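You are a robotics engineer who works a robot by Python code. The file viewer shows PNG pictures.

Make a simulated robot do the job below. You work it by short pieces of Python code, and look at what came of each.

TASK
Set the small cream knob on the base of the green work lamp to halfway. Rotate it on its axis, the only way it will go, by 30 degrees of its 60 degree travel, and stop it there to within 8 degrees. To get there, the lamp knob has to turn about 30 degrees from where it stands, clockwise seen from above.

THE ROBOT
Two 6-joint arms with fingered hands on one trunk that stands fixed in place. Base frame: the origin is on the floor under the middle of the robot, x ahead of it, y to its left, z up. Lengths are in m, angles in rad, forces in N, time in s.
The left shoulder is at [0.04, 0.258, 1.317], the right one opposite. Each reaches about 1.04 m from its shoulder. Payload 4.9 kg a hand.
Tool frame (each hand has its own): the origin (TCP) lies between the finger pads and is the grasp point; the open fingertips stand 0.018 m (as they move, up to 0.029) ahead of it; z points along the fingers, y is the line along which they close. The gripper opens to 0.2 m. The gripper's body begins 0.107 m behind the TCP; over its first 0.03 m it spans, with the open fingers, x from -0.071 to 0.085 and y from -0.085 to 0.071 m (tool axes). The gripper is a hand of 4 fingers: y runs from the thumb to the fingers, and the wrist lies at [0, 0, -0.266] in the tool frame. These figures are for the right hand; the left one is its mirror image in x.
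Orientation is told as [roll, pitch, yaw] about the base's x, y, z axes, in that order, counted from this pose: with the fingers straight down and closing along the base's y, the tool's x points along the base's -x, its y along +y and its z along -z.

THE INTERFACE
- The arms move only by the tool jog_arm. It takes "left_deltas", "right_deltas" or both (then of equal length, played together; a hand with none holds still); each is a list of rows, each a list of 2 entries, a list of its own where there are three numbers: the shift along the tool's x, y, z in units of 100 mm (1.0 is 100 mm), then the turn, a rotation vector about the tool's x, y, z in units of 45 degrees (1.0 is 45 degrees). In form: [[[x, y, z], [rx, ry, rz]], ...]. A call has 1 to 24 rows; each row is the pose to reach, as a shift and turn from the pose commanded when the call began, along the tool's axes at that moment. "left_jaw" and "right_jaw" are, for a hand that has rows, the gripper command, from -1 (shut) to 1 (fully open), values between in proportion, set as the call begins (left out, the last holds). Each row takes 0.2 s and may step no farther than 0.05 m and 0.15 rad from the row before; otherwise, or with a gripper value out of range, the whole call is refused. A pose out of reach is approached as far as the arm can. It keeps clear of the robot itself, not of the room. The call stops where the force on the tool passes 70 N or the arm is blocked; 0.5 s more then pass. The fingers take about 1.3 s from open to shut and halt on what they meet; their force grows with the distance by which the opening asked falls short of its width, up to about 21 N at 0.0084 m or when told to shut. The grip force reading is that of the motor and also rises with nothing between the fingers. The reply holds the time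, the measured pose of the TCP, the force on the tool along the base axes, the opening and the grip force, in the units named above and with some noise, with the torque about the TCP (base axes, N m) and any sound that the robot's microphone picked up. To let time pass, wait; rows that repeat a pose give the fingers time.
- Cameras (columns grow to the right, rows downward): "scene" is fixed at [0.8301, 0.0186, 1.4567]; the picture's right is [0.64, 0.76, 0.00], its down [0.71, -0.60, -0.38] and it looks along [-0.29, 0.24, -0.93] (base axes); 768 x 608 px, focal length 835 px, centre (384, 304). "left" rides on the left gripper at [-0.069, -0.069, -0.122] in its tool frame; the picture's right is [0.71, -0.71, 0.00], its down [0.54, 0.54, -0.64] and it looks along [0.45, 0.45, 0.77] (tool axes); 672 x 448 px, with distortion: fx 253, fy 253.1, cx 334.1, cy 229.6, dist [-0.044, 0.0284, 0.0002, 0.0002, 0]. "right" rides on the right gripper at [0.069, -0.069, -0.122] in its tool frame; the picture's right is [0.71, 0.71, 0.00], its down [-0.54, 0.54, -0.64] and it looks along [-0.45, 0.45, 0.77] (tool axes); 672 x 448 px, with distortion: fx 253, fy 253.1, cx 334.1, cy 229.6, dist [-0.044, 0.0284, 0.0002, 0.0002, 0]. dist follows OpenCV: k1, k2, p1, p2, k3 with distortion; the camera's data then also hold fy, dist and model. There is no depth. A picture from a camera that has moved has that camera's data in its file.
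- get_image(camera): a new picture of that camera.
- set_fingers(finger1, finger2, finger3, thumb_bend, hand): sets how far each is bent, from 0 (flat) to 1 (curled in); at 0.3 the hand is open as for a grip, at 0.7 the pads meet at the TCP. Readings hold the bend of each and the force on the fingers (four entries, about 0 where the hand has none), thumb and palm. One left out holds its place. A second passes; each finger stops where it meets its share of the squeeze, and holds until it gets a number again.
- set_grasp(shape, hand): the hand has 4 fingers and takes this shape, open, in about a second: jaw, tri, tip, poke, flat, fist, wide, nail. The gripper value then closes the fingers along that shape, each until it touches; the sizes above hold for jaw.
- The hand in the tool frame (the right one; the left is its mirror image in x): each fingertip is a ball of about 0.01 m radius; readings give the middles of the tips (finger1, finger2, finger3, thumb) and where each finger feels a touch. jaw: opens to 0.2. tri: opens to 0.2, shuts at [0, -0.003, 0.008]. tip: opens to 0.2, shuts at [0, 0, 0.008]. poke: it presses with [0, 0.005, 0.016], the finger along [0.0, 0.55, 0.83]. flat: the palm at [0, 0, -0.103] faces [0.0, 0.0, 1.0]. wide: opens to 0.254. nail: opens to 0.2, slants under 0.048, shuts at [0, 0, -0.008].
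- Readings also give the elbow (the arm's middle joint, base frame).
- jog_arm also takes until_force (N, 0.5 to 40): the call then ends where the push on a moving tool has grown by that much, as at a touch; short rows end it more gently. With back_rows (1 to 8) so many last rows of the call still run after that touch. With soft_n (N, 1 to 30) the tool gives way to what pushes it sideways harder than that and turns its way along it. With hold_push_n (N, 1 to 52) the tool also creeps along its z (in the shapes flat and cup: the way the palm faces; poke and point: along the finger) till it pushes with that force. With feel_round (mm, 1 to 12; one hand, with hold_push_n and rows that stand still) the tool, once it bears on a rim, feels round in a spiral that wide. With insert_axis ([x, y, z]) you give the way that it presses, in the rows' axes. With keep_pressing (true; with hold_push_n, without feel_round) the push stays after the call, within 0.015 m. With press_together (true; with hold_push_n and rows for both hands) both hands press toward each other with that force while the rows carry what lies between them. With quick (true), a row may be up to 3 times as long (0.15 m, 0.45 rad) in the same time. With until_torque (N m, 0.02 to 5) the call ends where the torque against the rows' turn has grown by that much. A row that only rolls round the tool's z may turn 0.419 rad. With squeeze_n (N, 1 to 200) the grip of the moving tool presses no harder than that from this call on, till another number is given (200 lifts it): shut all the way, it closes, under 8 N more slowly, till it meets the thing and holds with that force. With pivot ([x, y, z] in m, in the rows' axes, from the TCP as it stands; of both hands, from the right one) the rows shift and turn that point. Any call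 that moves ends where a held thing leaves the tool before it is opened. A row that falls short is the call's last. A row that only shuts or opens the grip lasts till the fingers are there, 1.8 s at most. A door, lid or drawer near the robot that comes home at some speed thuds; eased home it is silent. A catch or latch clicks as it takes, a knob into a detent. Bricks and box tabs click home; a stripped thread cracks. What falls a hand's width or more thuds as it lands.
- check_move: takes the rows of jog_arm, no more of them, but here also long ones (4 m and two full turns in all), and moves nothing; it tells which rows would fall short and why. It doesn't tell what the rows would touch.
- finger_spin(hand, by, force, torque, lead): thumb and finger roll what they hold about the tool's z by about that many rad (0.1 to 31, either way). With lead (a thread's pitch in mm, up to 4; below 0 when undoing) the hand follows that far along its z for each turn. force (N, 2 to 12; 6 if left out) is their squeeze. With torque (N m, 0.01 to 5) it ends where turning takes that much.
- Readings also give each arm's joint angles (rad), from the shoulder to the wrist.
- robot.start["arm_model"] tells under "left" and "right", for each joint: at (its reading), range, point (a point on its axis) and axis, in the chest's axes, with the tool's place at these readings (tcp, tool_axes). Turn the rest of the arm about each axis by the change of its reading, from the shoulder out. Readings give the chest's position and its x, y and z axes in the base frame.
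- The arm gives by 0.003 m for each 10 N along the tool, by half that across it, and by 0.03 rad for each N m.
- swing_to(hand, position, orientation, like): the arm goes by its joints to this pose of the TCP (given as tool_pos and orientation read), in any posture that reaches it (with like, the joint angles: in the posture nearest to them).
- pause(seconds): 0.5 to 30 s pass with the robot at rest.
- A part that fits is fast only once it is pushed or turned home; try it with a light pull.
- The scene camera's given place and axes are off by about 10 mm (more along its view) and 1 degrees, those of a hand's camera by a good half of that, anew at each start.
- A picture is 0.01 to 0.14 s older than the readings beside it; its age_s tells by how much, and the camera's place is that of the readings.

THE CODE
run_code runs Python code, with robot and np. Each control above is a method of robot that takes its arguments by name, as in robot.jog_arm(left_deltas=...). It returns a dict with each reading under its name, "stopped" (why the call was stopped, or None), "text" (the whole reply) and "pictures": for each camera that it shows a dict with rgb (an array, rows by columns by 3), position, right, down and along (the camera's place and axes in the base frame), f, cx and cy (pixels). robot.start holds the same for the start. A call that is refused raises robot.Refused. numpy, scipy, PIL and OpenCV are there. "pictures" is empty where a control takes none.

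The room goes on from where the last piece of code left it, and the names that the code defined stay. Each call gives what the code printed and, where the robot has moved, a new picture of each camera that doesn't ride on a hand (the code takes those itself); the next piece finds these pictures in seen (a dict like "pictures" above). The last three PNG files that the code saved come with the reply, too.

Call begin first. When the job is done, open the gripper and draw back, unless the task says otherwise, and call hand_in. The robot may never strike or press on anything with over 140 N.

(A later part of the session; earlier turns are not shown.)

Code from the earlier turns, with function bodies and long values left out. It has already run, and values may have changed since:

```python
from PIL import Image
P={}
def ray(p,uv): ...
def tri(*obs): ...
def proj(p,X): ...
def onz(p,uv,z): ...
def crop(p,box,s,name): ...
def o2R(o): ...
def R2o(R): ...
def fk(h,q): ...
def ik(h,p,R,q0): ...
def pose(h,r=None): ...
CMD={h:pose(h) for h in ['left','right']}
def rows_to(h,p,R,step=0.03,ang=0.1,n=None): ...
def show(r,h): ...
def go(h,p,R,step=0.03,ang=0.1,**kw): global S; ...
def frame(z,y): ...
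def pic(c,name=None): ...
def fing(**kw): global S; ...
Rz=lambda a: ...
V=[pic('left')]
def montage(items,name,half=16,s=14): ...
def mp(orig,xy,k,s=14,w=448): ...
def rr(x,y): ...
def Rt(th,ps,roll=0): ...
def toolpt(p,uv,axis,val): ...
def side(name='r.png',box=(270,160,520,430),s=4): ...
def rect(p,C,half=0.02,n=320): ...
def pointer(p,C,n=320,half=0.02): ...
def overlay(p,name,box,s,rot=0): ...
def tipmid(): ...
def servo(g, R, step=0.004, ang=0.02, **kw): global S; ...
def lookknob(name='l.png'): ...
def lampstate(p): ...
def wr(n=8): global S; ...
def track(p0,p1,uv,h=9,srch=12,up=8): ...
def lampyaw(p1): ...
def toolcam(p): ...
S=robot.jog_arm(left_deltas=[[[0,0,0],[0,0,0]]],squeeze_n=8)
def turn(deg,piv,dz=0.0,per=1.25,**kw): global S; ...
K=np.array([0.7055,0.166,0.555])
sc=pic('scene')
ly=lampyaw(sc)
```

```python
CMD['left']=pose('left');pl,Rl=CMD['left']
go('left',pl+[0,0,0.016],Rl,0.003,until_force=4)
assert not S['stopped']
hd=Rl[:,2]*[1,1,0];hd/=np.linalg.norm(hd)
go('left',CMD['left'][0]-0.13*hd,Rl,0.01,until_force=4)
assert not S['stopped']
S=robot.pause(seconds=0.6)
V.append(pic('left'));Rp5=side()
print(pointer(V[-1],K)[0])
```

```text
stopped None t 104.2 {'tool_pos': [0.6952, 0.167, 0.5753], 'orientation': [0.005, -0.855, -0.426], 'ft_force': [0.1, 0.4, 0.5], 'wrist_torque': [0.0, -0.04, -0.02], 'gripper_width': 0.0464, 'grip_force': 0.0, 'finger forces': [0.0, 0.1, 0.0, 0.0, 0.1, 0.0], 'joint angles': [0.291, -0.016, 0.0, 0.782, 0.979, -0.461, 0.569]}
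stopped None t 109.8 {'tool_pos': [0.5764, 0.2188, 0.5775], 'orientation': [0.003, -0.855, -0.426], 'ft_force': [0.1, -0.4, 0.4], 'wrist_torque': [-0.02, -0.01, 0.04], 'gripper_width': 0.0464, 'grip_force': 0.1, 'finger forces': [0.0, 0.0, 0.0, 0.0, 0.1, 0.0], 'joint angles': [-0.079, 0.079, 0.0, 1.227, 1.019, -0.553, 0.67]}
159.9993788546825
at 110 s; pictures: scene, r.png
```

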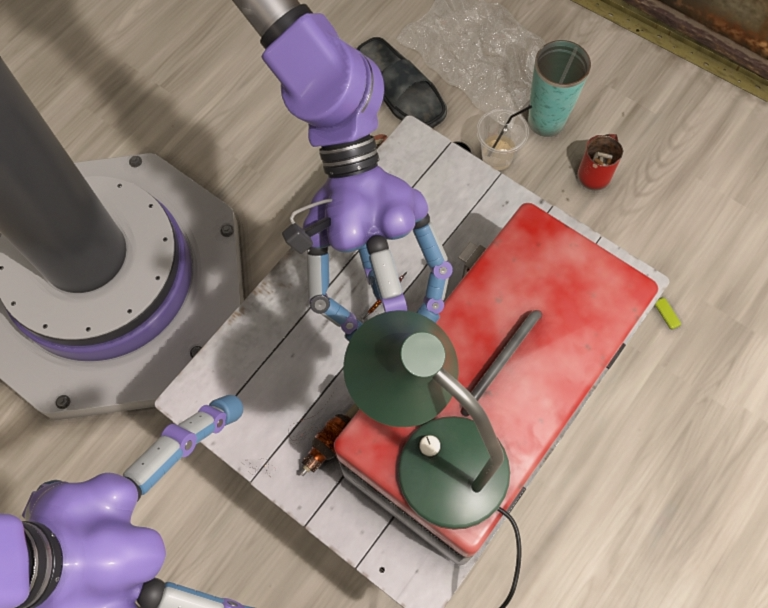

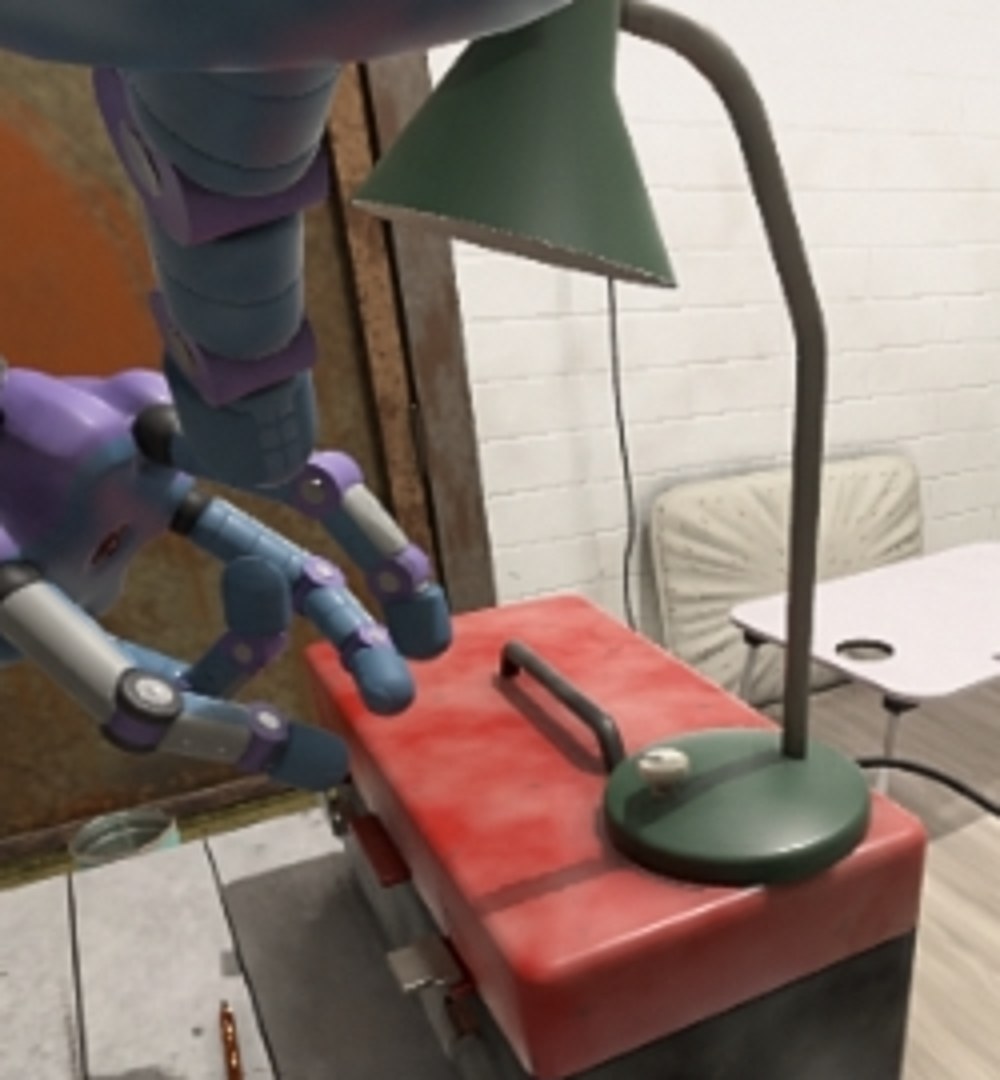

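```python
Rl=CMD['left'][1]
go('left',(0.49,0.27,0.60),Rl,0.015)
go('left',(0.46,0.32,0.72),Rl,0.02)
S=robot.set_grasp(shape='jaw',hand='left')
CMD['right']=pose('right')
p0,Rr0=pose('right',robot.start)
t=robot.check_move(right_deltas=rows_to('right',p0,Rr0))['text'];print(t)
if t.startswith('every row'): go('right',p0,Rr0)
S=robot.set_grasp(shape='jaw',hand='right')
S=robot.pause(seconds=2);print(S['left_gripper_width'],S['right_gripper_width'])
sc=pic('scene');ly=lampyaw(sc)
a0,i0=pointer(P['scene'],onz(P['scene'],(422.5,447.2),0.555));a1,i1=pointer(sc,onz(sc,(429.5,445.5),0.555))
print(a0,a1,'turned relative to lamp',a0+ly-a1)
a=np.array(Image.fromarray(P['scene']['rgb']).crop((380,400,520,540)).resize((640,640),Image.BICUBIC));b=np.array(Image.fromarray(sc['rgb']).crop((380,400,520,540)).resize((640,640),Image.BICUBIC))
Image.fromarray(np.hstack([a,b,np.vstack([i0,i1])])).save('s.png')
```

```text
stopped None t 112.3 {'tool_pos': [0.4914, 0.2689, 0.6001], 'orientation': [0.003, -0.855, -0.426], 'ft_force': [0.2, -0.4, 0.7], 'wrist_torque': [0.0, -0.01, 0.01], 'gripper_width': 0.0464, 'grip_force': 0.1, 'finger forces': [0.0, 0.0, 0.0, 0.1, 0.1, 0.0], 'joint angles': [-0.326, 0.215, 0.0, 1.489, 1.127, -0.557, 0.707]}
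stopped None t 114.1 {'tool_pos': [0.4593, 0.3188, 0.7206], 'orientation': [0.003, -0.852, -0.423], 'ft_force': [0.8, 0.4, -0.2], 'wrist_torque': [0.01, -0.01, -0.05], 'gripper_width': 0.0464, 'grip_force': 0.1, 'finger forces': [0.0, 0.0, 0.0, 0.0, 0.0, 0.0], 'joint angles': [-0.541, 0.538, 0.0, 1.894, 1.018, -0.592, 1.204]}
every row is in reach
right fingertips at the last pose, as now bent (base frame): [[0.509, -0.215, 0.877], [0.614, -0.051, 0.877], [0.779, -0.155, 0.877], [0.674, -0.319, 0.881]]
stopped None t 117.0 {'tool_pos': [0.642, -0.1834, 0.8675], 'orientation': [0.0, -0.004, 0.222], 'ft_force': [-0.3, -0.3, -0.4], 'wrist_torque': [0.02, 0.0, 0.04], 'gripper_width': 0.2536, 'grip_force': 0.1, 'finger forces': [0.0, 0.0, 0.0, 0.0, 0.0, 0.1], 'joint angles': [0.548, -0.159, 0.0, 1.395, 1.993, 2.522, 0.377]}
0.1994 0.2
(471, 487) [5.25 0.75] 1.0 [4.3 3.8]
(412, 357) [10.625 -3.125] 0.98 [3.5 8.2]
(492, 455) [6.5  0.75] 0.98 [4.2 4. ]
lamp yaw -2.73
192.28155690652858 160.30610694947674 turned relative to lamp 29.24216140929019
at 120 s; pictures: scene, s.png
```

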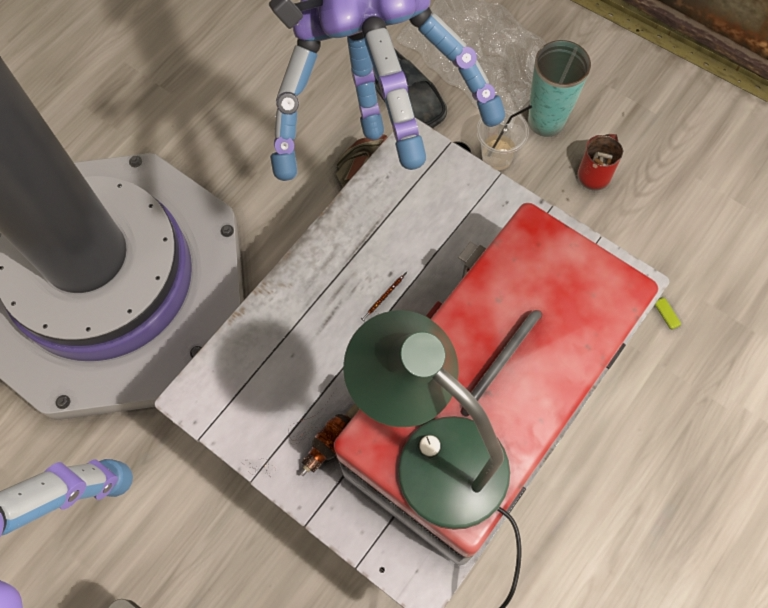

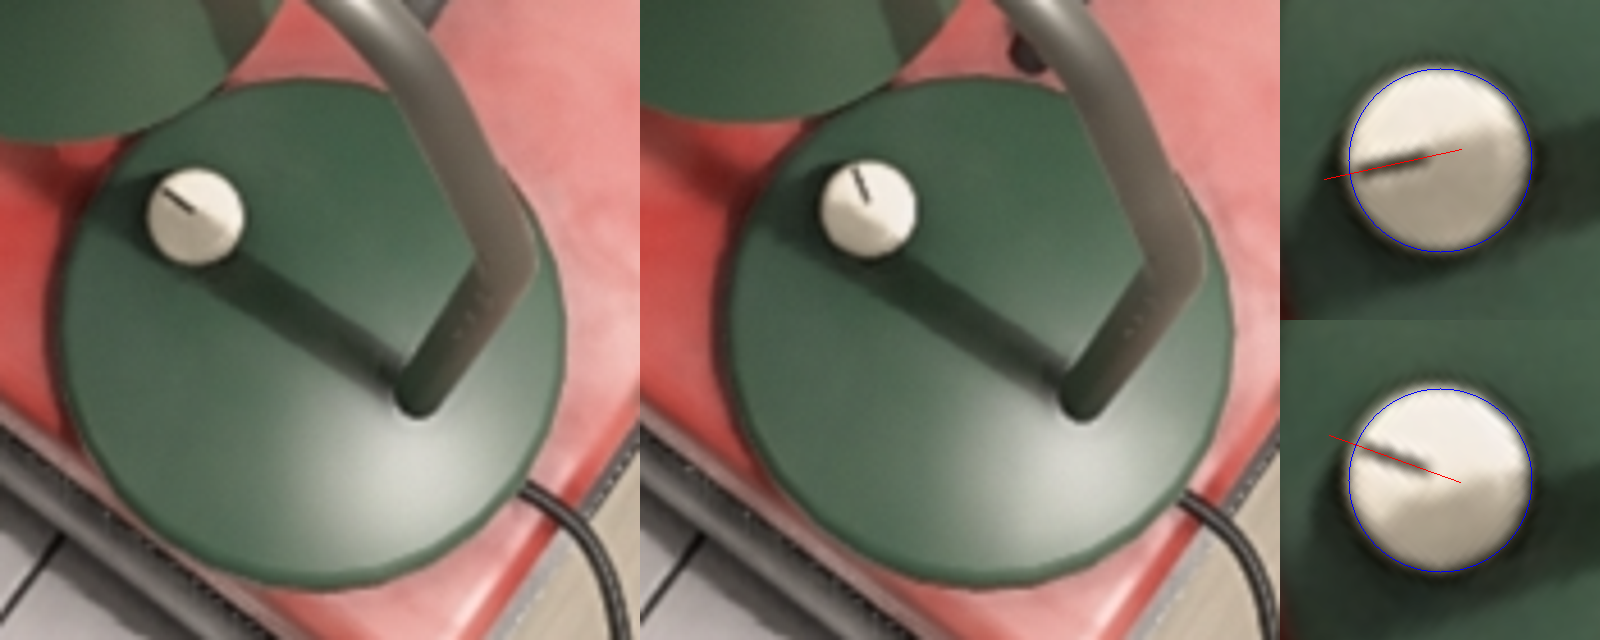

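Request:
hand_in()

```text
Handed in.
```

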